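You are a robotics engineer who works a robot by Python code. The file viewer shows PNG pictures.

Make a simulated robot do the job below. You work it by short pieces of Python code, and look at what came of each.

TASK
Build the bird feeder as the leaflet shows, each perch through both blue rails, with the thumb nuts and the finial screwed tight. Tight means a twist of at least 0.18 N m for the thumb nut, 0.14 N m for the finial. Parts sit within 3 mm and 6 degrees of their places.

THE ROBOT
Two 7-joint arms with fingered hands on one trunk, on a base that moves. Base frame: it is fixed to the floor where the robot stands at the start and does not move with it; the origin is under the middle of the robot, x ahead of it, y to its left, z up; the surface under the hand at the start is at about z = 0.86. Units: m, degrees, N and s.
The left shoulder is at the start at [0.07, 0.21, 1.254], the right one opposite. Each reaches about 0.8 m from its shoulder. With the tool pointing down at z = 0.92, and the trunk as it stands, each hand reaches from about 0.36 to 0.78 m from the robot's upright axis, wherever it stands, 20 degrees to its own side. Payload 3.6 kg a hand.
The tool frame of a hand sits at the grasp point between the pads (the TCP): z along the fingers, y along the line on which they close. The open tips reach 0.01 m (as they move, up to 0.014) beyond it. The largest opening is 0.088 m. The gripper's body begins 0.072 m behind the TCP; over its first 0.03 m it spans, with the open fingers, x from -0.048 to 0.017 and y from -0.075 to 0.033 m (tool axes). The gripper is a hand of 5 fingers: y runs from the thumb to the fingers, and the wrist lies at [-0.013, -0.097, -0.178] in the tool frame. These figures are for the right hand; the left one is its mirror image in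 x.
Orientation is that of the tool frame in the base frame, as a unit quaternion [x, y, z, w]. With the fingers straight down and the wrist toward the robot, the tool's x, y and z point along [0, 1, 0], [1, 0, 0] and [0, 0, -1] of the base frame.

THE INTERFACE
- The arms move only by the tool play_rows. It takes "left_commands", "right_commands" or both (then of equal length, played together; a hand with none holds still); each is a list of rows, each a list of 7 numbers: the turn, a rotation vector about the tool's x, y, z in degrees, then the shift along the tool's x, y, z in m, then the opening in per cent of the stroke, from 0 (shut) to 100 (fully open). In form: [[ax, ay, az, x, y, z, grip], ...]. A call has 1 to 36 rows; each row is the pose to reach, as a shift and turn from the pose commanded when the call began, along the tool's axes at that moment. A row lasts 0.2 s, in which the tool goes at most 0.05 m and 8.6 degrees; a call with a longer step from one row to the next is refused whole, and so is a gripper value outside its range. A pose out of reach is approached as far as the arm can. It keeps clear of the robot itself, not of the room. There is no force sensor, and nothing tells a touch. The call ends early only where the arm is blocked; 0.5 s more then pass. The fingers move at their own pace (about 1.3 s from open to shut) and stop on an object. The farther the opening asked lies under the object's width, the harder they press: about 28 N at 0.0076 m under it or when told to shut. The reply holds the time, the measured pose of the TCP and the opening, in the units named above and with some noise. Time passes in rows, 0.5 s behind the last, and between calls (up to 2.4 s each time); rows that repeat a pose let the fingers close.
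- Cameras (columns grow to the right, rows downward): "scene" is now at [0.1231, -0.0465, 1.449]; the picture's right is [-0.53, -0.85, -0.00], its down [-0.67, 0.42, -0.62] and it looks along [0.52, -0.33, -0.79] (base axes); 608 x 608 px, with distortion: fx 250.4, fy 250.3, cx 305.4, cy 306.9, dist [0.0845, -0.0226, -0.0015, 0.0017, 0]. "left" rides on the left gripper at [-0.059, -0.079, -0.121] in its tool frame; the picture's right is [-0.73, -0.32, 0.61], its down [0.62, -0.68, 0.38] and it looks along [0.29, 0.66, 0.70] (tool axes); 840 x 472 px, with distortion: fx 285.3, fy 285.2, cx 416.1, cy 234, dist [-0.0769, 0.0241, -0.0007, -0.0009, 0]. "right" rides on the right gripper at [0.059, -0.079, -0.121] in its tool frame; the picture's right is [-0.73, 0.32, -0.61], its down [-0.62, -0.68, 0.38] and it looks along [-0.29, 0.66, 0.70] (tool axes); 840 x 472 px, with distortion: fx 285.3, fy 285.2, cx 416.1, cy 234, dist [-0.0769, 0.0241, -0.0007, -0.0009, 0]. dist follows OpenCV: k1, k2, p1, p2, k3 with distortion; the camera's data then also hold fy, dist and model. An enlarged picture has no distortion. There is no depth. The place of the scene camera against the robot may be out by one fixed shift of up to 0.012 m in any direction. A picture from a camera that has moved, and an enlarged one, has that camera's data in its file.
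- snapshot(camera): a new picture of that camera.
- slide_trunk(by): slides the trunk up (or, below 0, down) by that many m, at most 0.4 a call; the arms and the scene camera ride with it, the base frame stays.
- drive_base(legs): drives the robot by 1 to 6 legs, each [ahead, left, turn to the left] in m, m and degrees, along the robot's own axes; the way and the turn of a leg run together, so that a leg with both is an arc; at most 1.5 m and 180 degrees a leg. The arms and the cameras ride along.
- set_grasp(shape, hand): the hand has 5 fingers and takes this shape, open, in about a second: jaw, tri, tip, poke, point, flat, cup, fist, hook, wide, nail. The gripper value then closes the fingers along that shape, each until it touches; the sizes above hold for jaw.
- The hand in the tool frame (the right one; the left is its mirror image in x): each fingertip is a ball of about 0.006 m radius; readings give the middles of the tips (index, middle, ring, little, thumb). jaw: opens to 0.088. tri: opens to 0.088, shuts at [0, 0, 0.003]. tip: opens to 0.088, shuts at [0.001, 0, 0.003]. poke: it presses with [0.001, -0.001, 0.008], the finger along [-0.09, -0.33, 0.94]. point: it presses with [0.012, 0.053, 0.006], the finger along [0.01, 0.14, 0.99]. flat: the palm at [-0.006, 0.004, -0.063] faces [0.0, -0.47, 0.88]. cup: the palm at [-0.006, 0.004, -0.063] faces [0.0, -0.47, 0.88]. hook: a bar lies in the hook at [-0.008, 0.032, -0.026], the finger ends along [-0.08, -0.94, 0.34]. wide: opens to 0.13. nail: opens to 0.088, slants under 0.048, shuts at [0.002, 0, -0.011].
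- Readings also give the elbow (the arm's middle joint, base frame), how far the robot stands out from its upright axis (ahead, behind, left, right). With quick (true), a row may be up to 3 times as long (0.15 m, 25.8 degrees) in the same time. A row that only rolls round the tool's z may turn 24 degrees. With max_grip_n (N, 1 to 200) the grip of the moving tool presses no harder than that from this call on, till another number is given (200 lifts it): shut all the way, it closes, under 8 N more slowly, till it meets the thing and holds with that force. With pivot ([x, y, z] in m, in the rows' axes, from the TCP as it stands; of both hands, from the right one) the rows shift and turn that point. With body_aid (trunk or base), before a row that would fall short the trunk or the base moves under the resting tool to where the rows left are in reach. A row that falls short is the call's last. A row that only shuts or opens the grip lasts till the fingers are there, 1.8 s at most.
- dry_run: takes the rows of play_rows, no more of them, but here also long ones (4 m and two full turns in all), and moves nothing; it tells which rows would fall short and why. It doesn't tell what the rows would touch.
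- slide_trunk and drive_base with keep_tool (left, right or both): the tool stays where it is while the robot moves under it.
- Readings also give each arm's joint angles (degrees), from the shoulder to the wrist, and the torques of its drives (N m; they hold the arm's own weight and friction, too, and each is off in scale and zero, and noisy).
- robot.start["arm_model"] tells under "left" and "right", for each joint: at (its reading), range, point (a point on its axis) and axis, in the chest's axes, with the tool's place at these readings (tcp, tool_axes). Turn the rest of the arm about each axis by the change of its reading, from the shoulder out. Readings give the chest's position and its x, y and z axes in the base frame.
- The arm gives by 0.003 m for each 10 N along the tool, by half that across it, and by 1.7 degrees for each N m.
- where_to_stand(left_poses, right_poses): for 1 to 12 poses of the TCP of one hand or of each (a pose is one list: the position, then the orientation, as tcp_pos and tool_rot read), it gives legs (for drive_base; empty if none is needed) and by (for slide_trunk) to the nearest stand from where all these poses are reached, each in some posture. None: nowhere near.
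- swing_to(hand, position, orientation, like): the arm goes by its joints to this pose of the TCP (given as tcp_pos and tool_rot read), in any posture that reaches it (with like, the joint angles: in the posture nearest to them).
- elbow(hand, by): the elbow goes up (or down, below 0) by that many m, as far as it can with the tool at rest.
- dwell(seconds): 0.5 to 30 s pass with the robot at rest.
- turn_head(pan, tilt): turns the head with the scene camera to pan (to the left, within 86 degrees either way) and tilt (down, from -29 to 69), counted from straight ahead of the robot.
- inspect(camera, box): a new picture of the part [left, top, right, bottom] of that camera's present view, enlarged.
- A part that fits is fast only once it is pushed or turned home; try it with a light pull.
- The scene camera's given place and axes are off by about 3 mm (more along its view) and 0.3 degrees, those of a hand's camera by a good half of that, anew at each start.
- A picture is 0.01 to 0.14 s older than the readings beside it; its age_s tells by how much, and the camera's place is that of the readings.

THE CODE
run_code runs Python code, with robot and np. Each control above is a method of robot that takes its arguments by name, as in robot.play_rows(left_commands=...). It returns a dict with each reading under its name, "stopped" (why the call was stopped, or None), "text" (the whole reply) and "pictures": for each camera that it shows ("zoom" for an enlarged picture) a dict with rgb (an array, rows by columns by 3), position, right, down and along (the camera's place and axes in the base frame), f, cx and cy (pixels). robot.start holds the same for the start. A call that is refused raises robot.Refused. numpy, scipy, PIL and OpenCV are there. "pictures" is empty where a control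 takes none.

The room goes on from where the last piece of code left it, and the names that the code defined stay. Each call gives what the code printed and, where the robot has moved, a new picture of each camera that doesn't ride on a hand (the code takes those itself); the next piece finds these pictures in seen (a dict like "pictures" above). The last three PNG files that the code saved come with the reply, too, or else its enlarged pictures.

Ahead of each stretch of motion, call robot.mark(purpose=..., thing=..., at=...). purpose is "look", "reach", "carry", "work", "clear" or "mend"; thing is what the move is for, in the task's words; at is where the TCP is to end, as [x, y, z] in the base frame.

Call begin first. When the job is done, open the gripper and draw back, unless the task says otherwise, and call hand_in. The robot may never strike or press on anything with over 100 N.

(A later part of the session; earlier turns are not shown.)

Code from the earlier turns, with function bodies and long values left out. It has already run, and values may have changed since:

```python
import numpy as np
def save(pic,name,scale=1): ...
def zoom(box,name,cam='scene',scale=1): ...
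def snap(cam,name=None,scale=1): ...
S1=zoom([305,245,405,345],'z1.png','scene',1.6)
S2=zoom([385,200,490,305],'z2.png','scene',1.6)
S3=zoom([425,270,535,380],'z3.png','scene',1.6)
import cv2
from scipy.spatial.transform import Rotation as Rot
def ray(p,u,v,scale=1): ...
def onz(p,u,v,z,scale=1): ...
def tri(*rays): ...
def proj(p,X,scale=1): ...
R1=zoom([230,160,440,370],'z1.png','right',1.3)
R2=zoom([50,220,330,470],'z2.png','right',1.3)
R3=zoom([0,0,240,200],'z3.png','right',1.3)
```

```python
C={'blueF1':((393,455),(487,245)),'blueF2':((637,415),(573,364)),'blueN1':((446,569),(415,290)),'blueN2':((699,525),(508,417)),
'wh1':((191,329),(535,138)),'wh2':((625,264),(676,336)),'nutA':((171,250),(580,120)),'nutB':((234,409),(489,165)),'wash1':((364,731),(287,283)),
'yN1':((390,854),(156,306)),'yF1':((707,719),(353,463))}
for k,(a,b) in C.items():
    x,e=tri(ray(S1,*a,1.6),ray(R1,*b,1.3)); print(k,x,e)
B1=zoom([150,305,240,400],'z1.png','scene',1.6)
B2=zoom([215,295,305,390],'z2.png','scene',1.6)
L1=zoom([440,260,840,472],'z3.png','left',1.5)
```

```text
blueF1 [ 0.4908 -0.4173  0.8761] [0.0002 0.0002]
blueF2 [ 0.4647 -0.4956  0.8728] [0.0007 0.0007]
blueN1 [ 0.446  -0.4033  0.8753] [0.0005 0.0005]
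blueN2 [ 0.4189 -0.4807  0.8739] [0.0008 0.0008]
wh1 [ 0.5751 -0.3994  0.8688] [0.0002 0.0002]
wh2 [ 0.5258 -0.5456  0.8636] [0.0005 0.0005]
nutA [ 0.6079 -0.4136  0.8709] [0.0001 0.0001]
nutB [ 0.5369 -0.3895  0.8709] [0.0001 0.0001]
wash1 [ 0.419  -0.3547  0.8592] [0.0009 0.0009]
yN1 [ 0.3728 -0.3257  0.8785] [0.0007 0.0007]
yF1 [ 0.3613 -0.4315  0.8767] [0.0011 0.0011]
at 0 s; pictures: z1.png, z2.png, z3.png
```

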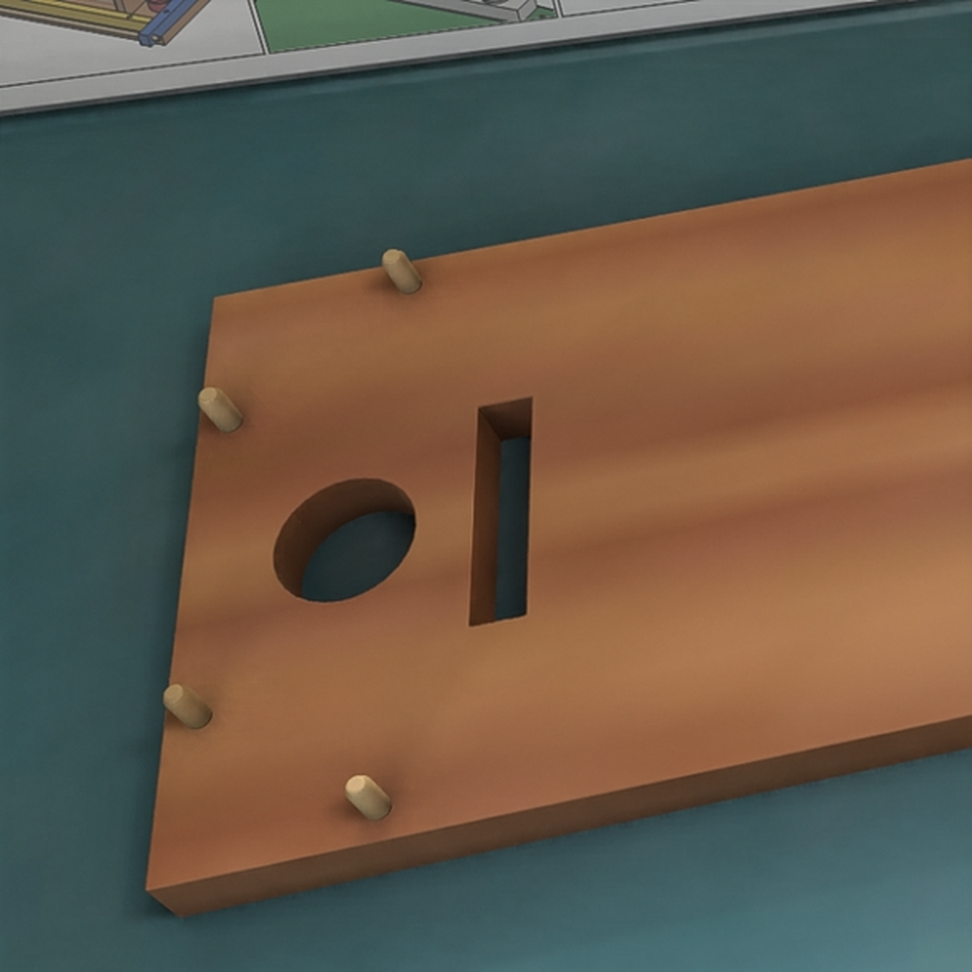

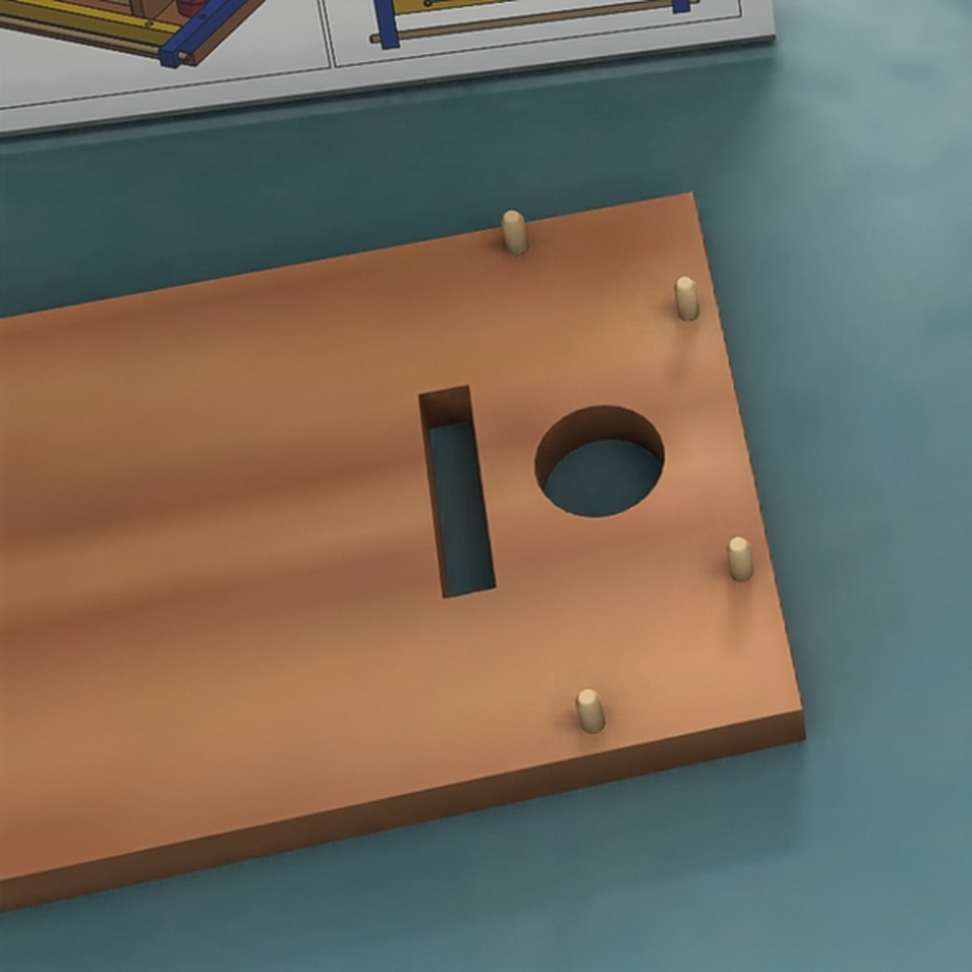

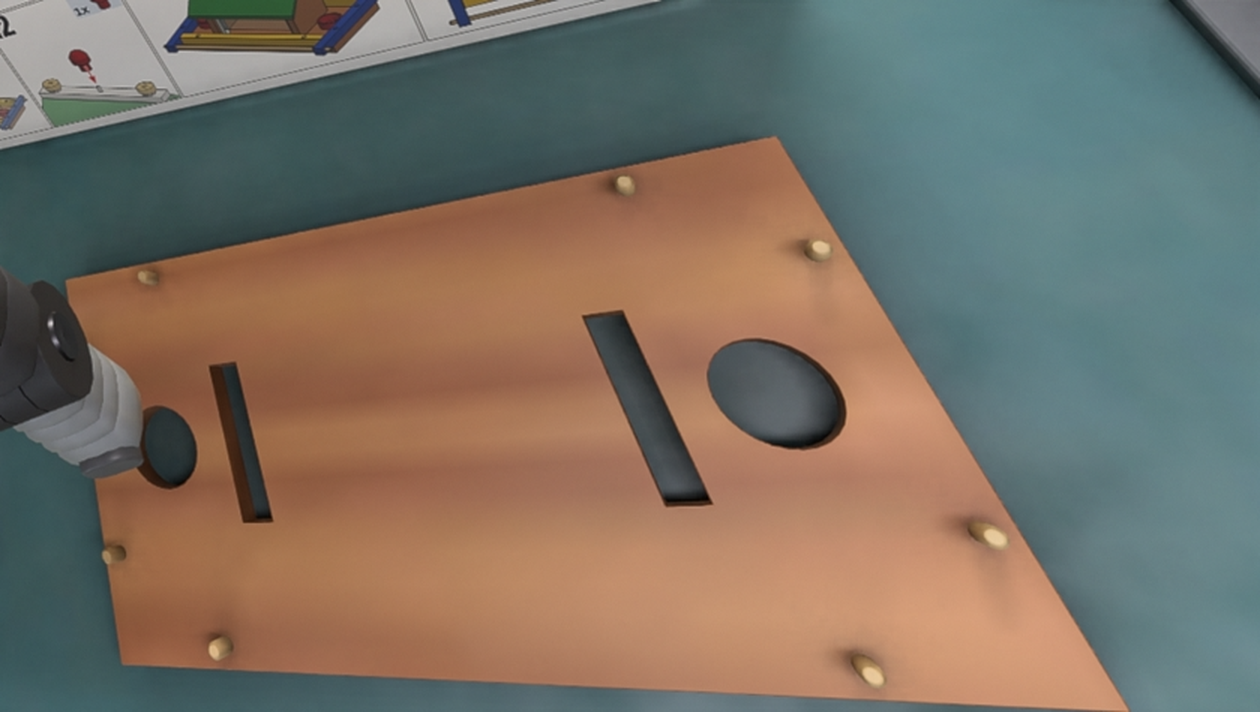

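```python
OB={ 'cFL':[(B1,214,297,1.6),(L1,66,280,1.5)],
'cNL':[(B1,146,889,1.6),(L1,122,664,1.5)],
'cFR':[(B2,693,192,1.6),(L1,777,137,1.5),(R3,720,459,1.3)],
'cNR':[(B2,802,709,1.6),(R3,257,552,1.3)],
'sL_fl':[(B1,478,407,1.6),(L1,209,365,1.5),(R3,283,55,1.3)],
'sL_fr':[(B1,532,397,1.6),(L1,235,362,1.5),(R3,299,79,1.3)],
'sL_nr':[(B1,526,614,1.6),(L1,272,521,1.5),(R3,75,59,1.3)],
'sL_nl':[(B1,469,626,1.6),(L1,243,521,1.5),(R3,55,32,1.3)],
'sR_fl':[(B2,419,394,1.6),(L1,583,316,1.5),(R3,496,335,1.3)],
'sR_fr':[(B2,469,385,1.6),(L1,623,310,1.5),(R3,513,358,1.3)],
'sR_nr':[(B2,496,587,1.6),(L1,712,503,1.5),(R3,324,378,1.3)],
'sR_nl':[(B2,443,598,1.6),(L1,665,505,1.5),(R3,304,351,1.3)],
'pYFL':[(B1,393,256,1.6),(L1,146,277,1.5),(R3,372,6,1.3)],
'pBLN':[(B1,175,692,1.6),(L1,110,555,1.5)],
'pYNL':[(B1,358,782,1.6),(L1,218,649,1.5)],
'pYFR':[(B2,512,216,1.6),(L1,625,184,1.5),(R3,641,360,1.3)],
'pBRF':[(B2,685,283,1.6),(L1,820,250,1.5),(R3,621,447,1.3)],
'pBRN':[(B2,738,544,1.6),(L1,995,539,1.5),(R3,384,488,1.3)],
'pYNR':[(B2,587,696,1.6),(L1,873,677,1.5),(R3,185,413,1.3)],
}
for k,v in OB.items():
    x,e=tri(*[ray(*a) for a in v]); s=''
    if len(v)==3: s=tri(*[ray(*a) for a in v[1:]])
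    print(k,x,e,s)
```

```text
cFL [0.6169 0.0684 0.8776] [0.001 0.001] 
cNL [0.4645 0.1179 0.8827] [0.0009 0.0009] 
cFR [ 0.5209 -0.2156  0.8767] [0.0042 0.0036 0.0023] (array([ 0.5189, -0.2181,  0.8805]), array([0.0014, 0.0014]))
cNR [ 0.3747 -0.1614  0.8698] [0.0006 0.0006] 
sL_fl [0.5508 0.0197 0.8747] [0.0019 0.0029 0.0028] (array([0.5492, 0.0169, 0.8776]), array([0.0025, 0.0025]))
sL_fr [0.546  0.0075 0.8751] [0.0017 0.0026 0.0025] (array([0.5448, 0.0053, 0.8773]), array([0.0022, 0.0022]))
sL_nr [0.4876 0.0269 0.8769] [0.0018 0.0025 0.0024] (array([0.4866, 0.0248, 0.8788]), array([0.0022, 0.0022]))
sL_nl [0.4921 0.0392 0.8762] [0.0019 0.0026 0.0024] (array([0.4911, 0.0366, 0.8785]), array([0.0021, 0.0021]))
sR_fl [ 0.501  -0.123   0.8764] [0.0035 0.0034 0.0027] (array([ 0.4993, -0.1258,  0.8798]), array([0.0021, 0.0021]))
sR_fr [ 0.4966 -0.1352  0.8767] [0.0035 0.0033 0.0025] (array([ 0.495 , -0.138 ,  0.8803]), array([0.0018, 0.0018]))
sR_nr [ 0.4389 -0.1153  0.8771] [0.0036 0.0033 0.0024] (array([ 0.4376, -0.1181,  0.8799]), array([0.0018, 0.0018]))
sR_nl [ 0.4432 -0.1029  0.8768] [0.0035 0.0033 0.0026] (array([ 0.442 , -0.1057,  0.8798]), array([0.002, 0.002]))
pYFL [0.5947 0.0231 0.8888] [0.0022 0.0026 0.0019] (array([0.5927, 0.0201, 0.8915]), array([0.0016, 0.0016]))
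pBLN [0.4999 0.0979 0.8941] [0.0015 0.0015] 
pYNL [0.4563 0.0682 0.895 ] [0.0019 0.0019] 
pYFR [ 0.5296 -0.166   0.8903] [0.0037 0.0033 0.0023] (array([ 0.5277, -0.1685,  0.8932]), array([0.0017, 0.0017]))
pBRF [ 0.4859 -0.1954  0.89  ] [0.0041 0.0035 0.0027] (array([ 0.4842, -0.1978,  0.8927]), array([0.002, 0.002]))
pBRN [ 0.41   -0.1694  0.8915] [0.0042 0.0038 0.003 ] (array([ 0.4087, -0.1722,  0.8942]), array([0.0023, 0.0023]))
pYNR [ 0.3932 -0.1194  0.8917] [0.0039 0.0036 0.0028] (array([ 0.392 , -0.1221,  0.8937]), array([0.0023, 0.0023]))
at 0 s; pictures: none, as the robot has not moved
```

```python
for i in range(4):
    r=robot.snapshot(camera='right'); p=r['pictures']['right']
    print(list(r.keys()) if i==0 else '', r.get('right_tcp_pos'),r.get('right_tool_rot'),p['position'],p['along'],r.get('time'))
print(r['text'])
G1=zoom([390,300,570,430],'z1.png','right',1.4)
G2=zoom([360,235,440,285],'z2.png','scene',1.6)
G3=zoom([320,320,430,390],'z3.png','scene',1.6)
```

```text
['stopped', 'text', 'taken', 'pictures'] None None [ 0.2566 -0.4     1.2984] [ 0.6608 -0.2852 -0.6943] None
 None None [ 0.2566 -0.4     1.2984] [ 0.6608 -0.2852 -0.6943] None
 None None [ 0.2566 -0.4     1.2984] [ 0.6608 -0.2852 -0.6943] None
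 None None [ 0.2566 -0.4     1.2984] [ 0.6608 -0.2852 -0.6943] None
taken
at 0 s; pictures: z1.png, z2.png, z3.png
```

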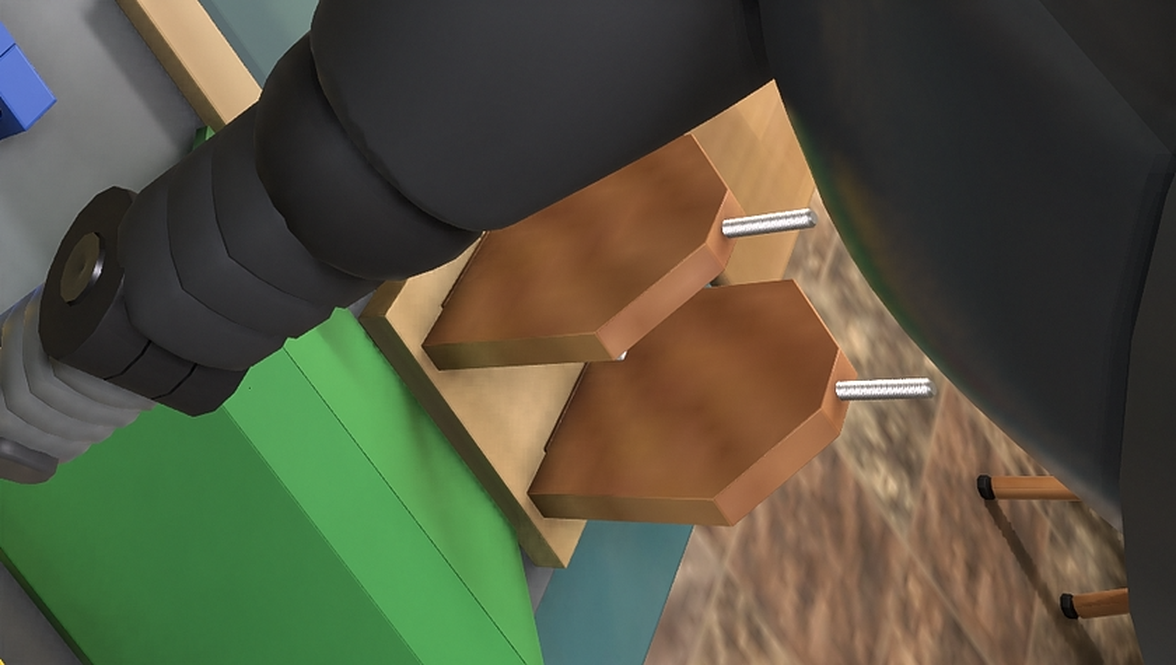

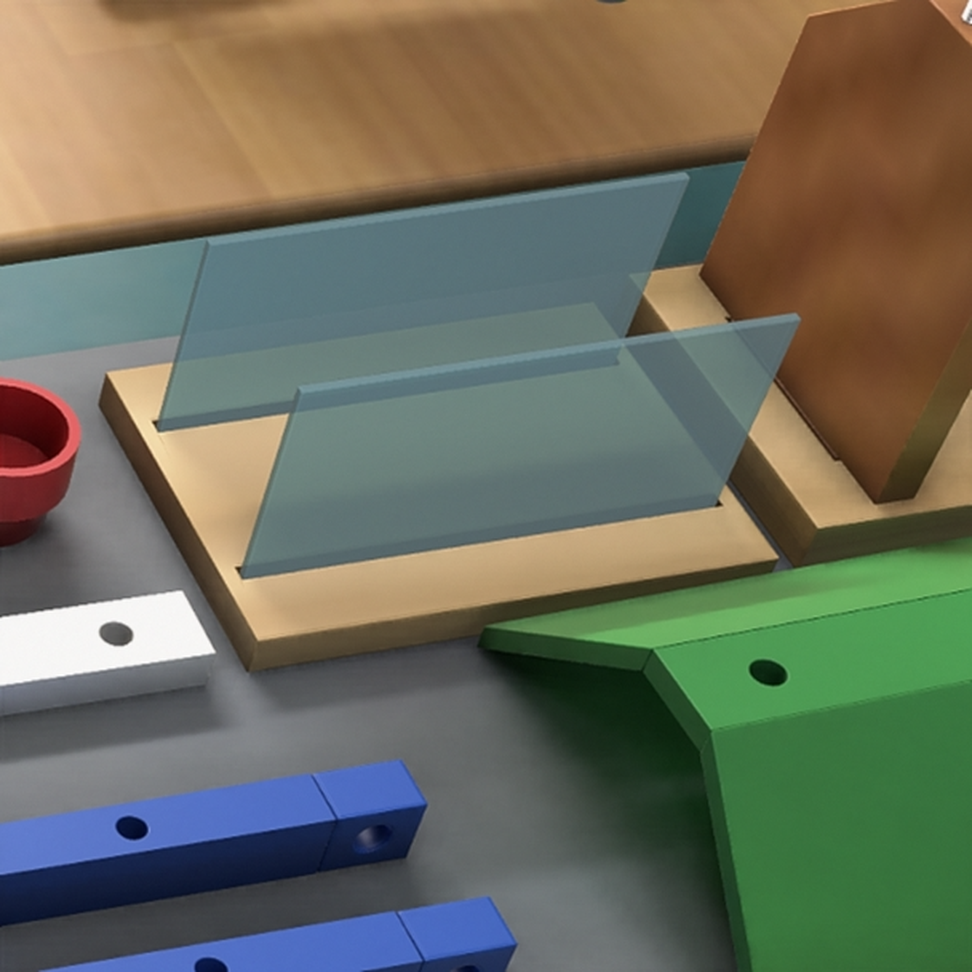

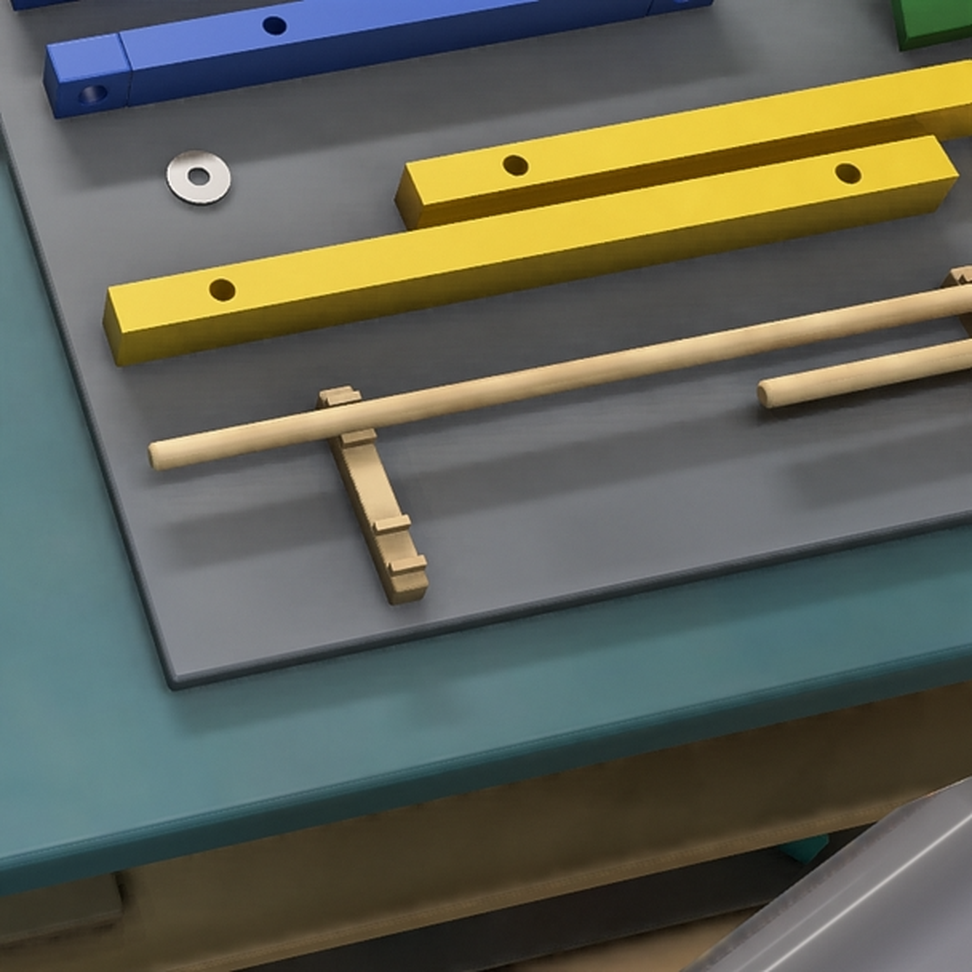

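```python
from scipy.optimize import least_squares
import copy
def camadj(p,d):
    # d: shift(3, world) + rotvec (3, world)
    q=dict(p); R=Rot.from_rotvec(d[3:]).as_matrix()
    q['position']=np.array(p['position'])+d[:3]
    for k in('right','down','along'): q[k]=R@np.array(p[k])
    return q
for k,(a,b) in C.items(): OB[k]=[(S1,*a,1.6),(R1,*b,1.3)]
OB['yN2']=[(G3,847,173,1.6),(R2,770,417,1.3)]
OB['yF2']=[(S3,212,327,1.6),(R2,916,523,1.3)]
OB['wash2']=[(S3,187,453,1.6),(R2,837,550,1.3)]
OB['g1top']=[(S2,564,108,1.6),(G1,813,218,1.4)]
OB['g1sh']=[(S2,547,368,1.6),(G1,596,333,1.4)]
OB['g1sh2']=[(S2,579,365,1.6),(G1,613,360,1.4)]
OB['g1b']=[(S2,451,563,1.6),(G1,422,344,1.4)]
OB['g1fsh']=[(S2,398,197,1.6),(G1,694,134,1.4)]
OB['g2b']=[(S2,627,536,1.6),(G1,529,493,1.4)]
OB['g2sh']=[(S2,738,343,1.6),(G1,714,498,1.4)]
OB['g2fsh']=[(S2,578,172,1.6),(G1,793,280,1.4)]
OB['matNL']=[(G3,172,680,1.6),(R2,195,164,1.3)]
OB['roofNL']=[(S3,10,306,1.6),(R2,892,411,1.3)]
def camid(p):
    return 0 if p['position'][2]>1.4 else (1 if p['position'][1]>-0.2 else 2)
names=list(OB); X0=np.array([tri(*[ray(*a) for a in OB[k]])[0] for k in names])
planes=[[k for k in names if k[0] in 'cs'],[k for k in names if k[0]=='p'],[k for k in names if k.startswith('blue')],['wh1','wh2'],['nutA','nutB'],['wash1','wash2'],['yN1','yF1','yN2','yF2'],['g1sh','g1sh2','g1fsh','g2sh','g2fsh']]
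def res(x):
    D=x[:18].reshape(3,6); X=x[18:].reshape(-1,3); out=[]
    for i,k in enumerate(names):
        for (p,u,v,sc) in OB[k]:
            out+=list((proj(camadj(p,D[camid(p)]),X[i],sc)[0]-[u,v])/1.0)
    out+=list(D[0,:3]/0.007)+list(D[0,3:]/0.005)
    for c in (1,2): out+=list(D[c,:3]/0.0015)+list(D[c,3:]/0.003)
    for pl_ in planes:
        z=np.array([X[names.index(k),2] for k in pl_]); out+=list((z-z.mean())/0.0002)
    return np.array(out)
sol=least_squares(res,np.r_[np.zeros(18),X0.ravel()],x_scale=0.001)
D0=sol.x[:18].reshape(3,6); X=sol.x[18:].reshape(-1,3)
print(D0[:,:3]*1000,np.degrees(D0[:,3:]),np.sqrt(np.mean(sol.fun**2)))
P=dict(zip(names,X))
d=P['cFL']-P['cFR']+P['cNL']-P['cNR']; th=np.degrees(np.arctan2(d[1],d[0]))-90; print('base yaw',th)
d=P['yN1']-P['yN2'];print('rail yaw',np.degrees(np.arctan2(d[1],d[0]))-90)
def Rz(a): return Rot.from_euler('z',a,degrees=True).as_matrix()
for k in names: print(k,P[k],Rz(-th)@P[k])
```

```text
[[-1.4841 -7.0303  4.9942]
 [ 1.444  -0.8061 -1.431 ]
 [-1.3759  1.129   1.2017]] [[ 0.0386  0.0407  0.0339]
 [-0.0893 -0.0784  0.0763]
 [ 0.0381 -0.0934  0.0246]] 0.5807380763513548
base yaw -18.922758731550232
rail yaw -19.95169418019057
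cFL [0.6158 0.063  0.8823] [0.5621 0.2593 0.8823]
cNL [0.4661 0.1139 0.8824] [0.4039 0.2589 0.8824]
cFR [ 0.5194 -0.2177  0.8823] [ 0.5619 -0.0375  0.8823]
cNR [ 0.3702 -0.1663  0.8823] [ 0.4041 -0.0373  0.8823]
sL_fl [0.5481 0.0147 0.8821] [0.5137 0.1916 0.8821]
sL_fr [0.5435 0.0026 0.8823] [0.5133 0.1787 0.8823]
sL_nr [0.4862 0.0224 0.8824] [0.4527 0.1788 0.8824]
sL_nl [0.4906 0.0345 0.8823] [0.4529 0.1917 0.8823]
sR_fl [ 0.4995 -0.126   0.8823] [0.5134 0.0428 0.8823]
sR_fr [ 0.4953 -0.1381  0.8823] [0.5133 0.03   0.8823]
sR_nr [ 0.4382 -0.1184  0.8823] [0.4529 0.0301 0.8823]
sR_nl [ 0.4425 -0.1061  0.8823] [0.453  0.0431 0.8823]
pYFL [0.5916 0.0182 0.8963] [0.5537 0.2091 0.8963]
pBLN [0.5007 0.0935 0.8963] [0.4433 0.2509 0.8963]
pYNL [0.4575 0.0641 0.8963] [0.412  0.209  0.8963]
pYFR [ 0.5279 -0.1686  0.8963] [0.554  0.0117 0.8963]
pBRF [ 0.4846 -0.1976  0.8962] [ 0.5225 -0.0298  0.8962]
pBRN [ 0.4096 -0.1721  0.8963] [ 0.4433 -0.0299  0.8963]
pYNR [ 0.393  -0.1225  0.8963] [0.4115 0.0116 0.8963]
blueF1 [ 0.4812 -0.4154  0.8933] [ 0.5899 -0.2369  0.8933]
blueF2 [ 0.4543 -0.4898  0.8932] [ 0.5886 -0.316   0.8932]
blueN1 [ 0.4373 -0.4016  0.8932] [ 0.5439 -0.238   0.8932]
blueN2 [ 0.4106 -0.476   0.8932] [ 0.5427 -0.3171  0.8932]
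wh1 [ 0.5634 -0.3979  0.8861] [ 0.662  -0.1937  0.8861]
wh2 [ 0.5122 -0.5369  0.886 ] [ 0.6586 -0.3418  0.886 ]
nutA [ 0.5951 -0.4116  0.8884] [ 0.6964 -0.1963  0.8884]
nutB [ 0.5259 -0.3882  0.8884] [ 0.6234 -0.1967  0.8884]
wash1 [ 0.4121 -0.3549  0.8757] [ 0.5049 -0.2021  0.8757]
yN1 [ 0.3673 -0.327   0.8936] [ 0.4535 -0.1902  0.8936]
yF1 [ 0.3556 -0.4295  0.8936] [ 0.4756 -0.291   0.8936]
yN2 [ 0.3    -0.5124  0.8936] [ 0.45   -0.3874  0.8936]
yF2 [ 0.2888 -0.6153  0.8936] [ 0.4728 -0.4884  0.8936]
wash2 [ 0.2648 -0.5863  0.8757] [ 0.4406 -0.4687  0.8757]
g1top [ 0.4865 -0.7616  1.0342] [ 0.7071 -0.5626  1.0342]
g1sh [ 0.4415 -0.7386  0.9719] [ 0.6572 -0.5555  0.9719]
g1sh2 [ 0.4371 -0.7484  0.9719] [ 0.6562 -0.5662  0.9719]
g1b [ 0.4388 -0.7336  0.8935] [ 0.653  -0.5517  0.8935]
g1fsh [ 0.5343 -0.7724  0.9719] [ 0.7559 -0.5574  0.9719]
g2b [ 0.4177 -0.804   0.8885] [ 0.6558 -0.6251  0.8885]
g2sh [ 0.4177 -0.8033  0.9718] [ 0.6556 -0.6244  0.9718]
g2fsh [ 0.5104 -0.8374  0.9719] [ 0.7543 -0.6266  0.9719]
matNL [ 0.2853 -0.2507  0.872 ] [ 0.3512 -0.1446  0.872 ]
roofNL [ 0.3323 -0.5787  0.882 ] [ 0.5021 -0.4397  0.882 ]
at 0 s; pictures: none, as the robot has not moved
```

```python
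AM=robot.start['arm_model']
def fk(hand,q,allp=False):
    m=AM[hand]; R=np.eye(3); t=np.zeros(3); pts=[];axs=[]
    for i in range(7):
        a=np.array(m['axis'][i]); a=a/np.linalg.norm(a); p=np.array(m['point'][i])
        pts.append(R@p+t); axs.append(R@a)
        th_=np.radians(q[i]-m['at'][i]); K=np.array([[0,-a[2],a[1]],[a[2],0,-a[0]],[-a[1],a[0],0]])
        Ri=np.eye(3)+np.sin(th_)*K+(1-np.cos(th_))*K@K
        t=t+R@(p-Ri@p); R=R@Ri
    pos=R@np.array(m['tcp'])+t; Rt=R@np.array(m['tool_axes']).T
    return (pos,Rt,np.array(pts),np.array(axs)) if allp else (pos,Rt)
def ik(hand,pos,Rt,q0,iters=80,margin=3):
    rg=np.array(AM[hand]['range']); lo=rg[:,0]+margin; hi=rg[:,1]-margin
    q=np.clip(np.array(q0,float),lo,hi)
    for it in range(iters):
        p,R,pts,axs=fk(hand,q,True)
        e=np.r_[pos-p,0.2*Rot.from_matrix(Rt@R.T).as_rotvec()]
        if np.linalg.norm(e)<2e-4: break
        J=np.vstack([np.cross(axs,p-pts).T,0.2*axs.T]); w=np.ones(7)
        for _ in range(3):
            Jw=J*w; dq=w*(Jw.T@np.linalg.solve(Jw@Jw.T+1e-4*np.eye(6),e))
            blk=((q<=lo+1e-6)&(dq<0))|((q>=hi-1e-6)&(dq>0))
            if not blk.any(): break
            w[blk]=0
        dq=np.degrees(dq); mx=np.abs(dq).max()
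        if mx>15: dq*=15/mx
        q=np.clip(q+dq,lo,hi)
    return q,np.linalg.norm(e)
for h in('left','right'):
    p,R,pts,axs=fk(h,AM[h]['at'],True); print(h,np.linalg.norm(pts[3]-pts[1]),np.linalg.norm(pts[5]-pts[3]),R.T@(pts[5]-p),R.T@axs[6])
    print(fk(h,[0,0,0,2,0,0,0],True))
# roof
sc=1.0
print('roof')
T=Rz(-th)
S2a=camadj(S2,D0[0]);S3a=camadj(S3,D0[0]);G2a=camadj(G2,D0[0]);G1a=camadj(G1,D0[2]);R2a=camadj(R2,D0[2]);G3a=camadj(G3,D0[0]);S1a=camadj(S1,D0[0])
print(T@tri(ray(S2a,279,674,1.6),ray(G1a,284,345,1.4))[0])
for nm,uv in dict(farEave=(152,659),farEaveB=(150,672),nearR=(908,858),nearRB=(897,873)).items(): print(nm,T@onz(S2a,*uv,0.8745,1.6),T@onz(S2a,*uv,0.8785,1.6))
print('NL',T@onz(S3a,6,320,0.8745,1.6),T@onz(S3a,14,307,0.8785,1.6))
for z in(0.92,0.925,0.93):
    print(z,[T@onz(S2a,*uv,z,1.6) for uv in[(279,674),(327,736),(818,573),(873,631),(367,691),(783,613)]])
```

```text
left 0.3081362523300366 0.29270678160917285 [ 0.0126 -0.0969 -0.1778] [ 0.0001 -0.6018 -0.7986]
(array([ 0.0568,  0.1985, -0.8002]), array([[ 0.    ,  0.8203, -0.5719],
       [ 1.    , -0.0011, -0.0015],
       [-0.0018, -0.5719, -0.8204]]), array([[ 0.0676,  0.1446,  0.    ],
       [ 0.0676,  0.2125, -0.0001],
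       [ 0.0678,  0.2124, -0.0922],
       [ 0.0973,  0.2121, -0.3068],
       [ 0.0717,  0.2119, -0.4011],
       [ 0.079 ,  0.2115, -0.599 ],
       [ 0.081 ,  0.2114, -0.6539]]), array([[ 0.    , -1.    ,  0.0018],
       [ 1.    ,  0.    ,  0.002 ],
       [-0.0021,  0.0018,  1.    ],
       [-0.    , -1.    ,  0.0019],
       [-0.0369,  0.0018,  0.9993],
       [-0.    , -1.    ,  0.0019],
       [-0.037 ,  0.0019,  0.9993]]))
right 0.30818958450927575 0.29268339549759226 [-0.0126 -0.0969 -0.1778] [-0.      0.6018  0.7987]
(array([ 0.0567, -0.1968, -0.7995]), array([[ 0.    ,  0.8203, -0.572 ],
       [ 1.    , -0.001 , -0.0014],
       [-0.0017, -0.572 , -0.8203]]), array([[ 0.0676, -0.1401,  0.0005],
       [ 0.0675, -0.208 ,  0.0007],
       [ 0.0677, -0.2081, -0.0914],
       [ 0.0972, -0.2085, -0.3061],
       [ 0.0716, -0.2086, -0.4003],
       [ 0.0789, -0.209 , -0.5982],
       [ 0.0809, -0.2091, -0.6532]]), array([[ 0.    , -1.    ,  0.0018],
       [-1.    , -0.0001, -0.002 ],
       [ 0.0019, -0.0018, -1.    ],
       [ 0.    , -1.    ,  0.0019],
       [ 0.0369, -0.0018, -0.9993],
       [ 0.0001, -1.    ,  0.0018],
       [ 0.0368, -0.0017, -0.9993]]))
roof
[ 0.656  -0.5272  0.8321]
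farEave [ 0.6489 -0.4428  0.8745] [ 0.6453 -0.4398  0.8785]
farEaveB [ 0.6431 -0.4392  0.8745] [ 0.6396 -0.4363  0.8785]
nearR [ 0.5085 -0.6404  0.8745] [ 0.5059 -0.6361  0.8785]
nearRB [ 0.5036 -0.6328  0.8745] [ 0.501  -0.6285  0.8785]
NL [ 0.502  -0.441   0.8745] [ 0.5038 -0.4432  0.8785]
0.92 [array([ 0.5929, -0.4453,  0.92  ]), array([ 0.5644, -0.4468,  0.92  ]), array([ 0.5959, -0.6421,  0.92  ]), array([ 0.5674, -0.6424,  0.92  ]), array([ 0.5796, -0.4688,  0.92  ]), array([ 0.5815, -0.6191,  0.92  ])]
0.925 [array([ 0.5886, -0.4413,  0.925 ]), array([ 0.5603, -0.4427,  0.925 ]), array([ 0.5916, -0.6362,  0.925 ]), array([ 0.5633, -0.6365,  0.925 ]), array([ 0.5754, -0.4646,  0.925 ]), array([ 0.5773, -0.6134,  0.925 ])]
0.93 [array([ 0.5842, -0.4372,  0.93  ]), array([ 0.5563, -0.4386,  0.93  ]), array([ 0.5873, -0.6303,  0.93  ]), array([ 0.5593, -0.6306,  0.93  ]), array([ 0.5712, -0.4603,  0.93  ]), array([ 0.5731, -0.6077,  0.93  ])]
at 0 s; pictures: none, as the robot has not moved
```

```python
TH=-18.92
def W(p): return Rz(TH)@np.array(p,float)
def Tb(p): return Rz(-TH)@np.array(p,float)
RD=np.array([[0,1,0],[1,0,0],[0,0,-1.]]).T
def Rt_(psi,tilt=0,roll=0):
    # psi: yaw of tool y from table u ; tilt about tool y ; roll about tool x
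    return Rz(TH+psi)@RD@Rot.from_euler('y',tilt,degrees=True).as_matrix()@Rot.from_euler('x',roll,degrees=True).as_matrix()
SEEDS={'right':[[20,40,20,70,0,0,0],[-20,60,70,100,60,-60,10],[50,30,-20,50,-60,40,40],[40,50,60,60,60,-50,-60],[40,50,60,60,-100,50,100]],
 'left':[[20,40,-20,70,0,0,0],[40,60,-70,100,60,-60,10],[50,30,20,50,-60,40,40],[40,50,-60,60,-60,-50,60],[40,50,-60,60,100,50,-100]]}
def reach(hand,pw,R,stand):
    x,y,hd,cz=stand; Rb=Rz(hd)
    pc=Rb.T@(pw-np.array([x,y,cz])); Rc=Rb.T@R
    best=None
    for s_ in SEEDS[hand]:
        q,e=ik(hand,pc,Rc,s_,iters=60)
        if best is None or e<best[1]: best=(q,e)
        if e<3e-4: break
    return best
poses={'Yn pick':(0.455,-0.25,0.878,0),'Yf pick':(0.478,-0.43,0.878,0),'Yn pl':(0.415,0.11,0.887,0),'Yf pl':(0.559,0.11,0.887,0),
'Yf press':(0.559,0.21,0.9,40),'Bn pick':(0.55,-0.28,0.878,0),'Bf pick':(0.595,-0.28,0.878,0),'BL pl':(0.487,0.253,0.887,90),'BR pl':(0.487,-0.03,0.887,90),'BR pl-':(0.487,-0.03,0.887,-90),
'P1':(0.41,-0.33,0.885,0),'P2':(0.39,-0.5,0.885,0),'cup1':(0.72,-0.31,0.89,0),'cup2':(0.475,-0.55,0.89,-30),'G1-':(0.71,-0.565,0.99,-90),'G2-':(0.71,-0.64,0.99,-90),'G1+':(0.71,-0.565,0.99,90),
'GL-':(0.487,0.185,0.99,-90),'GL+':(0.487,0.185,0.99,90),'GR+':(0.487,0.035,0.99,90),'pane':(0.76,-0.44,0.93,0),'wh':(0.665,-0.27,0.875,0),'fin':(0.73,-0.23,0.9,0)}
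for st in[(0,0,0,1.254),(0,0,0,1.154),(*W([0.03,-0.1,0])[:2],TH,1.2)]:
    print(st)
    for k,(u,v,z,psi) in poses.items():
        q,e=reach('right',W([u,v,z]),Rt_(psi),st); print('  ',k,q.round(0),round(e*1000,1))
```

```text
(0, 0, 0, 1.254)
   Yn pick [-25.  20.  24. 128.  20. -73.  14.] 0.0
   Yf pick [-45.  47.  39. 103.  55. -47.   6.] 0.0
   Yn pl [  95.    7. -133.  113.   47.  -76.  142.] 0.0
   Yf pl [ 19. -20.  -7.  89. -33. -76.  25.] 0.2
   Yf press [ 33.  -7. -25.  75.   4. -71.   7.] 0.0
   Bn pick [-10.  31.  20. 109.  26. -70.  13.] 0.0
   Bf pick [ -1.  34.  15.  99.  27. -69.  12.] 0.2
   BL pl [ 48.   5. -54.  67.  56. -62. -29.] 0.0
   BR pl [ 29.  52. -45. 103.  80. -59. -41.] 0.0
   BR pl- [-63. 144.  32. 114.  95. -62. 169.] 106.9
   P1 [-44.  26.  38. 128.  36. -61.  11.] 0.0
   P2 [-63.  39.  53. 102.  74. -41. -15.] 0.0
   cup1 [ 30.  40.  -2.  60.  34. -58.   2.] 0.1
   cup2 [-24.  36.  53.  91.  35. -65.   9.] 0.0
   G1- [  89.   37.  129.   23. -161.  -52.   68.] 34.7
   G2- [ 70.  52.  -9.   9.  -9. -61.  64.] 66.8
   G1+ [  93.   68. -132.   26.  156.  -71. -127.] 121.3
   GL- [  6. -20. -27.  94. -58. -78. 120.] 203.1
   GL+ [ 51.  18. -50.  91.  63. -76. -18.] 0.0
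   GR+ [ 40.  43. -41. 109.  75. -75. -25.] 0.0
   pane [  79.   55. -126.   24.  -28.   31.  148.] 16.5
   wh [ 16.  33.   7.  81.  25. -65.   8.] 0.2
   fin [ 33.  28.   2.  65.  19. -65.   6.] 0.0
(0, 0, 0, 1.154)
   Yn pick [-36.  51.  30. 139.  36. -77.  42.] 0.0
   Yf pick [-44.  47.  55. 113.  60. -66.   5.] 0.0
   Yn pl [ 109.   11. -126.  122.   60.  -77.  137.] 0.0
   Yf pl [  92.   25. -109.   98.   52.  -76.  103.] 0.2
   Yf press [ 62.  15. -63.  84.  38. -74.  38.] 0.0
   Bn pick [-13.  52.  20. 118.  40. -77.  29.] 0.1
   Bf pick [  0.  51.  12. 108.  38. -78.  25.] 0.0
   BL pl [ 54.   6. -51.  77.  58. -74. -20.] 0.0
   BR pl [-50. 144.  13. 112.  15.  17.  75.] 0.0
   BR pl- [-63. 144.  44. 112.  99. -78. 169.] 63.1
   P1 [-43.  32.  52. 139.  48. -78.  16.] 0.0
   P2 [-63.  37.  71. 111.  76. -60. -11.] 0.0
   cup1 [ 34.  45.  -2.  71.  36. -72.   6.] 0.0
   cup2 [-28.  43.  61.  99.  41. -78.  14.] 0.0
   G1- [ 90.  48. -69.   5.  34. -73.  68.] 29.3
   G2- [ 82.  51.  33.  10. -56. -65.  58.] 60.1
   G1+ [ 107.   65. -144.   19.  -22.   78.   58.] 119.4
   GL- [-63. 144.  67. 109. 105. -78. 169.] 177.6
   GL+ [ 68.  22. -57.  93.  76. -77. -10.] 0.0
   GR+ [ 59.  48. -48. 111.  87. -78. -17.] 0.1
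   pane [  87.   51. -119.   11.  -41.   49.  150.] 0.6
   wh [ 20.  43.   4.  91.  32. -78.  15.] 0.0
   fin [ 39.  36.  -4.  74.  25. -78.  11.] 0.0
(np.float64(-0.004045597474299947), np.float64(-0.1043246526046262), -18.92, 1.2)
   Yn pick [ 61.  54. -90. 131.  25. -78.  84.] 0.1
   Yf pick [ -4.  40.   4. 121.  33. -77.  17.] 0.0
   Yn pl [  89.  -20. -114.   87.   55.  -78.  118.] 10.8
   Yf pl [ 70. -20. -90.  54.  34. -76.  81.] 1.5
   Yf press [ 69. -20. -88.  47.  47. -51.  40.] 51.0
   Bn pick [ 34.  42. -46. 112.  26. -78.  50.] 0.0
   Bf pick [ 34.  33. -38. 101.  23. -78.  39.] 0.0
   BL pl [  63.  -20.  -78.   49. -111.   46.  158.] 74.4
   BR pl [ 48.  15. -59.  91.  67. -73. -31.] 0.0
   BR pl- [ -5. -20. -34. 102. -54. -78. 103.] 164.6
   P1 [ -1.  58. -24. 140.  22. -78.  54.] 0.0
   P2 [-37.  49.  30. 128.  48. -62.  14.] 0.2
   cup1 [ 46.   8. -11.  62.  10. -70.   6.] 0.0
   cup2 [ -8.  50.  11. 114.  29. -77.  41.] 0.1
   G1- [ 78.  10.  32.  20. -62. -78.  71.] 15.7
   G2- [ 83.  23. -31.   8.  -3. -72.  74.] 37.7
   G1+ [  95.   35. -144.   18.   -6.   78.   63.] 84.3
   GL- [ 105.  -20. -110.   67.  106.  -78.  169.] 136.2
   GL+ [ 81. -20. -82.  51.  91. -58. -24.] 0.2
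   GR+ [ 64.   6. -62.  87.  73. -76. -19.] 0.1
   pane [ 65.  20. -18.  32.  30. -59.  -9.] 0.0
   wh [ 34.   5. -11.  81.   4. -77.  10.] 0.0
   fin [ 49.  -3. -10.  57.  -0. -70.  10.] 0.0
at 0 s; pictures: none, as the robot has not moved
```

```python
from scipy.spatial.transform import Slerp
LAST=dict(robot.start)
def meas(hand,r=None):
    r=r or LAST
    return np.array(r[hand+'_tcp_pos'],float),Rot.from_quat(r[hand+'_tool_rot']).as_matrix()
CMD={h:[*meas(h),100.0] for h in('left','right')}
def wp(p,R=None,g=None,v=0.22,r=0.03): return dict(p=np.array(p,float),R=R,g=g,v=v,r=r)
def make(start,wps,acc=0.55,wmax=38):
    # start: [p,R,g]; returns the list of (p,R,g), one for each 0.2 s row
    Ps=[np.array(start[0])];Rs=[start[1]];Gs=[start[2]];Vs=[0];Bs=[0]
    for w in wps:
        Ps.append(w['p']);Rs.append(Rs[-1] if w['R'] is None else w['R']);Gs.append(Gs[-1] if w['g'] is None else w['g']);Vs.append(w['v']);Bs.append(w['r'])
    n=len(Ps)-1; sl=Slerp(np.arange(n+1),Rot.from_matrix(np.array(Rs))); Ps=np.array(Ps)
    L=np.linalg.norm(np.diff(Ps,axis=0),axis=1)+1e-9
    s=np.linspace(0,n,400*n+1); pos=np.stack([np.interp(s,np.arange(n+1),Ps[:,k]) for k in range(3)],1)
    for i in range(1,n):
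        b=min(Bs[i],L[i-1]*(0.5 if i>1 else 0.8),L[i]*(0.5 if i<n-1 else 0.8))
        if b<1e-4: continue
        s0=i-b/L[i-1];s1=i+b/L[i];A=Ps[i]+(Ps[i-1]-Ps[i])*b/L[i-1];Bq=Ps[i]+(Ps[i+1]-Ps[i])*b/L[i]
        m=(s>=s0)&(s<=s1); t=np.where(s[m]<i,0.5*(s[m]-s0)/(i-s0),0.5+0.5*(s[m]-i)/(s1-i))[:,None]
        pos[m]=(1-t)**2*A+2*t*(1-t)*Ps[i]+t**2*Bq
    rot=sl(s); dp=np.linalg.norm(np.diff(pos,axis=0),axis=1); da=np.degrees((rot[1:]*rot[:-1].inv()).magnitude())
    ds=np.maximum(np.maximum(dp,da*0.22/wmax),1e-7); seg=np.minimum(np.floor(s[:-1]).astype(int)+1,n)
    vl=np.array(Vs)[seg]*ds/np.maximum(dp,1e-9); vl=np.minimum(vl,0.225)
    v=np.r_[0.01,np.minimum(vl[1:],vl[:-1]),0.005]
    for i in range(len(ds)): v[i+1]=min(v[i+1],np.sqrt(v[i]**2+2*acc*ds[i]))
    for i in range(len(ds)-1,-1,-1): v[i]=min(v[i],np.sqrt(v[i+1]**2+2*acc*ds[i]))
    t=np.r_[0,np.cumsum(ds/(0.5*(v[1:]+v[:-1])))]; N=max(1,int(np.ceil(t[-1]/0.2)))
    ss=np.interp(np.arange(1,N+1)*t[-1]/N,t,s); ss[-1]=n
    return [(np.array([np.interp(x,s,pos[:,k]) for k in range(3)]),sl(x).as_matrix(),float(np.interp(x,np.arange(n+1),Gs))) for x in ss]
def torows(start,seq):
    p0,R0=start[0],start[1]
    return [[*map(float,np.degrees(Rot.from_matrix(R0.T@R).as_rotvec())),*map(float,R0.T@(p-p0)),float(np.clip(g,0,100))] for p,R,g in seq]
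def show(r=None,hands=('left','right')):
    r=r or LAST
    print('t',r['time'],'stopped:',r['stopped'])
    for h in hands:
        p,R=meas(h,r); e=Tb(p-CMD[h][0])*1000; a=np.degrees(Tb(Rot.from_matrix(R@CMD[h][1].T).as_rotvec()))
        print(' ',h,'T',Tb(p),'err mm',e.round(1),'deg',a.round(2),'open',r[h+'_opening'],'q',r[h+'_joint angles'],'tq',r[h+'_joint torques'])
LOG=[]
def play(left=None,right=None,quiet=False,**kw):
    global LAST
    seqs={h:list(s) for h,s in(('left',left),('right',right)) if s}
    N=max(len(s) for s in seqs.values())
    for s in seqs.values(): s+=[s[-1]]*(N-len(s))
    for i in range(0,N,36):
        args={h+'_commands':torows(CMD[h],s[i:i+36]) for h,s in seqs.items()}
        r=robot.play_rows(**args,**kw); LAST=r
        for h,s in seqs.items(): CMD[h]=list(s[i:i+36][-1])
        LOG.append((r,{h:list(CMD[h]) for h in CMD}))
        if r['stopped']: print('STOPPED',r['stopped'],r['text']); break
    if not quiet: show(r,list(seqs))
    return r
def dry(left=None,right=None):
    args={h+'_commands':torows(CMD[h],s) for h,s in(('left',left),('right',right)) if s}
    r=robot.dry_run(**args); print(r['text']); return r
def mv(hand,*wps,**k): return make(CMD[hand],wps,**k)
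def gp(w): return float(np.clip(w/0.088*100,0,100))
def chest(r=None):
    r=r or LAST; return np.array(r['chest position']),np.array(r['chest axes']).T
def track(hand,seq,q0=None,dz=0,stand=None):
    c,Rc=chest(); c=c+[0,0,dz]
    if stand is not None: c=np.array([stand[0],stand[1],stand[3]]);Rc=Rz(stand[2])
    q=np.array(LAST[hand+'_joint angles'] if q0 is None else q0); out=[]
    for p,R,g in seq:
        q,e=ik(hand,Rc.T@(p-c),Rc.T@R,q,margin=1); out.append((q,e))
    return out
seq=mv('right',wp(W([0.456,-0.212,0.95]),Rt_(0,0)),wp(W([0.456,-0.212,0.878])),wp(W([0.456,-0.212,0.95])),wp(W([0.559,0.187,0.95])),wp(W([0.559,0.187,0.89])))
print(len(seq)); dry(right=seq[:36])
for dz in(0,0.08,0.14):
  for u in(0.415,0.559):
    seq=mv('right',wp(W([0.456,-0.212,0.95]),Rt_(0,0)),wp(W([0.456,-0.212,0.878])),wp(W([0.456,-0.212,0.95])),wp(W([u,0.187,0.95])),wp(W([u,0.187,0.89])))
    o=track('right',seq,dz=dz); print(dz,u,o[-1][0].round(0),max(e for q,e in o[3:]))
```

```text
21
right hand would fall short: row 14, 15, 16, 17, 18, 19, 20, 21 (row 14: joint 1, 2 at its end (1 is at the shoulder); short by 0.009 m and 0.0 degrees; another posture of the arm reaches the last pose; with body_aid the robot looks for a place from which the rows are in reach)
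right fingertips at the last pose, as now bent (base frame): [[0.638, -0.014, 0.888], [0.634, -0.028, 0.887], [0.63, -0.041, 0.89], [0.624, -0.053, 0.906], [0.543, 0.013, 0.888]]
0 0.415 [-65. 146.  41. 132.  35. -46. 139.] 0.17789847766666322
0 0.559 [-65. 146.  39. 116.  37. -39. 130.] 0.1790931509676664
0.08 0.415 [-65. 146.  33. 130.  28. -40. 144.] 0.22576599671328357
0.08 0.559 [-65. 146.  33. 116.  31. -34. 136.] 0.22875086628170987
0.14 0.415 [  8. -13. -37.  74. -39. -70.  64.] 0.00017056030295121616
0.14 0.559 [ 37.  -9. -44.  41. -16. -58.  70.] 0.00018233514416030538
at 0 s; pictures: scene
```

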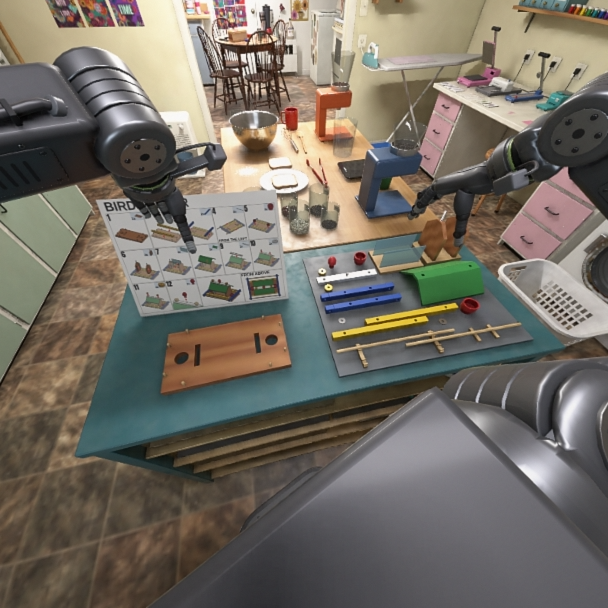

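```python
def margin(hand,q):
    rg=np.array(AM[hand]['range']); m=np.minimum(q-rg[:,0],rg[:,1]-q); m[3]=min(m[3],(q[3]-15)); return m
def manifold(hand,pc,Rc,q0,step=6,n=45):
    q,e=ik(hand,pc,Rc,q0,margin=0.5)
    if e>5e-4: return []
    out=[q]
    for sg in(1,-1):
        qq=q.copy(); prev=None
        for i in range(n):
            p,R,pts,axs=fk(hand,qq,True); J=np.vstack([np.cross(axs,p-pts).T,0.2*axs.T]); nv=np.linalg.svd(J)[2][-1]
            if prev is None: nv=nv*sg*np.sign(nv[2]+1e-9)
            elif nv@prev<0: nv=-nv
            prev=nv; q2=qq+nv*step
            rg=np.array(AM[hand]['range'])
            if (q2<rg[:,0]).any() or (q2>rg[:,1]).any(): break
            qq,e=ik(hand,pc,Rc,q2,iters=8,margin=0.0)
            if e>5e-4: break
            out.append(qq)
    return out
def best(hand,pw,R,stand,seeds=None,allq=False):
    x,y,hd,cz=stand; Rb=Rz(hd); pc=Rb.T@(pw-np.array([x,y,cz])); Rc=Rb.T@R; Q=[]
    sg=1 if hand=='right' else -1
    for s_ in (seeds or [[10,20,0,90,10,-60,10],[50,30,-50*sg,80,40*sg,-60,0],[10,-10,-20*sg,80,-30*sg,-70,40*sg]]):
        Q+=[q for q in manifold(hand,pc,Rc,s_) if q[1]<85 and q[5]<0]
        if Q and not allq: break
    if not Q: return None,-1
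    if allq: return Q
    m=[margin(hand,q).min() for q in Q]; i=int(np.argmax(m)); return Q[i],m[i]
poses2={'Yn pick':(0.455,-0.212,0.878,0),'Yf pick':(0.478,-0.39,0.878,0),'Yn pl':(0.415,0.11,0.887,0),'Yf pl':(0.559,0.187,0.887,0),'Yf up':(0.559,0.187,0.95,0),'Yn up':(0.415,0.11,0.95,0),
'Bf pick':(0.595,-0.28,0.878,0),'BL pl':(0.487,0.253,0.887,90),'BR pl':(0.487,-0.03,0.887,90),'BR up':(0.487,-0.03,0.95,90),'P1':(0.41,-0.33,0.885,0),'P2':(0.39,-0.5,0.885,0),'cup1':(0.72,-0.31,0.89,0),'pane pl':(0.52,0.11,1.02,0),'nut':(0.487,0.185,1.03,30)}
import time
t0=time.time()
for st in[(0,0,0,1.254),(0,0,0,1.33),(0,0,0,1.39),(-0.03,0.08,0,1.35)]:
    print(st)
    for k,(u,v,z,psi) in poses2.items():
        q,m=best('right',W([u,v,z]),Rt_(psi),st); print('  ',k,None if q is None else q.round(0),round(m,1))
print(time.time()-t0)
```

```text
(0, 0, 0, 1.254)
   Yn pick [-29.  51.   4. 130.  16. -66.  53.] 14.0
   Yf pick [-38.  40.  37. 110.  46. -55.   8.] 25.7
   Yn pl [  98.    4. -136.  113.   49.  -72.  145.] 8.6
   Yf pl [ 28. -20. -16.  72. -33. -77.  40.] 3.1
   Yf up [  98.    4. -126.   79.   64.  -62.  109.] 18.7
   Yn up [ 112.    2. -136.  119.   59.  -68.  146.] 10.5
   Bf pick [  67.   80. -101.   99.   37.  -36.   72.] 45.1
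   BL pl [ 67.  11. -89.  67.  82. -42. -19.] 34.2
   BR pl [ 60.  60. -87. 103.  93. -40. -39.] 40.7
   BR up [ 65.  64. -83. 110.  94. -46. -34.] 34.4
   P1 [-40.  22.  39. 128.  36. -65.   6.] 15.6
   P2 [-46.  29.  58. 102.  66. -58. -23.] 20.4
   cup1 [ 71.  62. -98.  60.  75. -29.  31.] 45.3
   pane pl [ 114.   16. -130.  107.   66.  -65.  117.] 15.9
   nut [ 110.   15. -121.  105.   61.  -55.   93.] 25.7
(0, 0, 0, 1.33)
   Yn pick [-24.  55. -14. 118.   6. -55.  66.] 26.4
   Yf pick [-31.  34.  29.  98.  43. -47.   0.] 34.0
   Yn pl [ -6. -14. -25. 101. -39. -73.  41.] 8.0
   Yf pl [  73.    0. -121.   59.   47.  -58.  107.] 22.7
   Yf up [ 29. -18. -20.  70. -30. -76.  43.] 5.1
   Yn up [ -7. -21. -23. 111. -43. -79.  30.] 1.7
   Bf pick [ 50.  71. -92.  87.  26. -30.  81.] 51.4
   BL pl [ 59.   5. -89.  53.  87. -37. -32.] 28.4
   BR pl [ 56.  54. -93.  92.  98. -31. -49.] 50.1
   BR up [ 59.  59. -88. 102.  93. -38. -40.] 42.3
   P1 [-38.  19.  32. 116.  32. -53.   1.] 27.6
   P2 [-38.  26.  52.  91.  64. -52. -33.] 28.2
   cup1 [  69.   51. -117.   44.  100.  -15.   19.] 28.7
   pane pl [ 102.   16. -130.  102.   54.  -66.  121.] 15.0
   nut [  96.   15. -120.  100.   48.  -57.   96.] 24.2
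(0, 0, 0, 1.39)
   Yn pick [-19.  49. -20. 106.   0. -47.  66.] 34.0
   Yf pick [ -7.  78. -51.  86. -17. -17. 115.] 56.7
   Yn pl [ -4. -10. -27.  90. -38. -66.  51.] 13.5
   Yf pl [ 53.  -3. -92.  41.  21. -57.  91.] 20.2
   Yf up [  76.   -1. -124.   60.   49.  -57.  109.] 22.4
   Yn up [ -6. -14. -25. 102. -39. -74.  41.] 7.4
   Bf pick [ 41.  63. -88.  75.  18. -24.  87.] 56.8
   BL pl [  62.   -6. -119.   30.  138.  -26.  -63.] 15.1
   BR pl [ 50.  48. -93.  81. 105. -27. -61.] 53.7
   BR up [ 59.  54. -97.  93. 100. -29. -49.] 50.2
   P1 [-25.  79. -40. 105. -22. -34. 118.] 39.1
   P2 [-31.  24.  49.  79.  64. -48. -43.] 33.4
   cup1 None -1
   pane pl [ 12. -21. -10.  96. -36. -78.  25.] 1.6
   nut [  86.   14. -119.   95.   39.  -56.   96.] 24.8
(-0.03, 0.08, 0, 1.35)
   Yn pick [-12.  68. -28. 102.  14. -38.  73.] 42.5
   Yf pick [ 16.  82. -70.  73.   0.  -2. 102.] 58.0
   Yn pl [ -4. -10. -13. 101. -29. -67.  32.] 13.1
   Yf pl [  69.   10. -114.   55.   41.  -52.   98.] 29.2
   Yf up [  82.   12. -122.   68.   50.  -55.  103.] 24.8
   Yn up [ -3. -16. -10. 111. -31. -75.  22.] 5.9
   Bf pick [ 52.  64. -95.  61.  59. -14.  47.] 45.6
   BL pl [  68.    9. -112.   45.  130.  -30.  -61.] 30.0
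   BR pl [ 54.  54. -90.  75. 120. -38. -77.] 43.1
   BR up [ 67.  60. -99.  86. 120. -38. -69.] 42.9
   P1 [-31.  31.  31.  97.  43. -46.  -4.] 34.5
   P2 [-29.  43.  42.  63.  79. -45. -45.] 35.7
   cup1 None -1
   pane pl [ 19. -21.   4. 100. -31. -80.  10.] 0.7
   nut [  89.   29. -115.   99.   43.  -53.   83.] 28.4
9.700055837631226
at 0 s; pictures: none, as the robot has not moved
```

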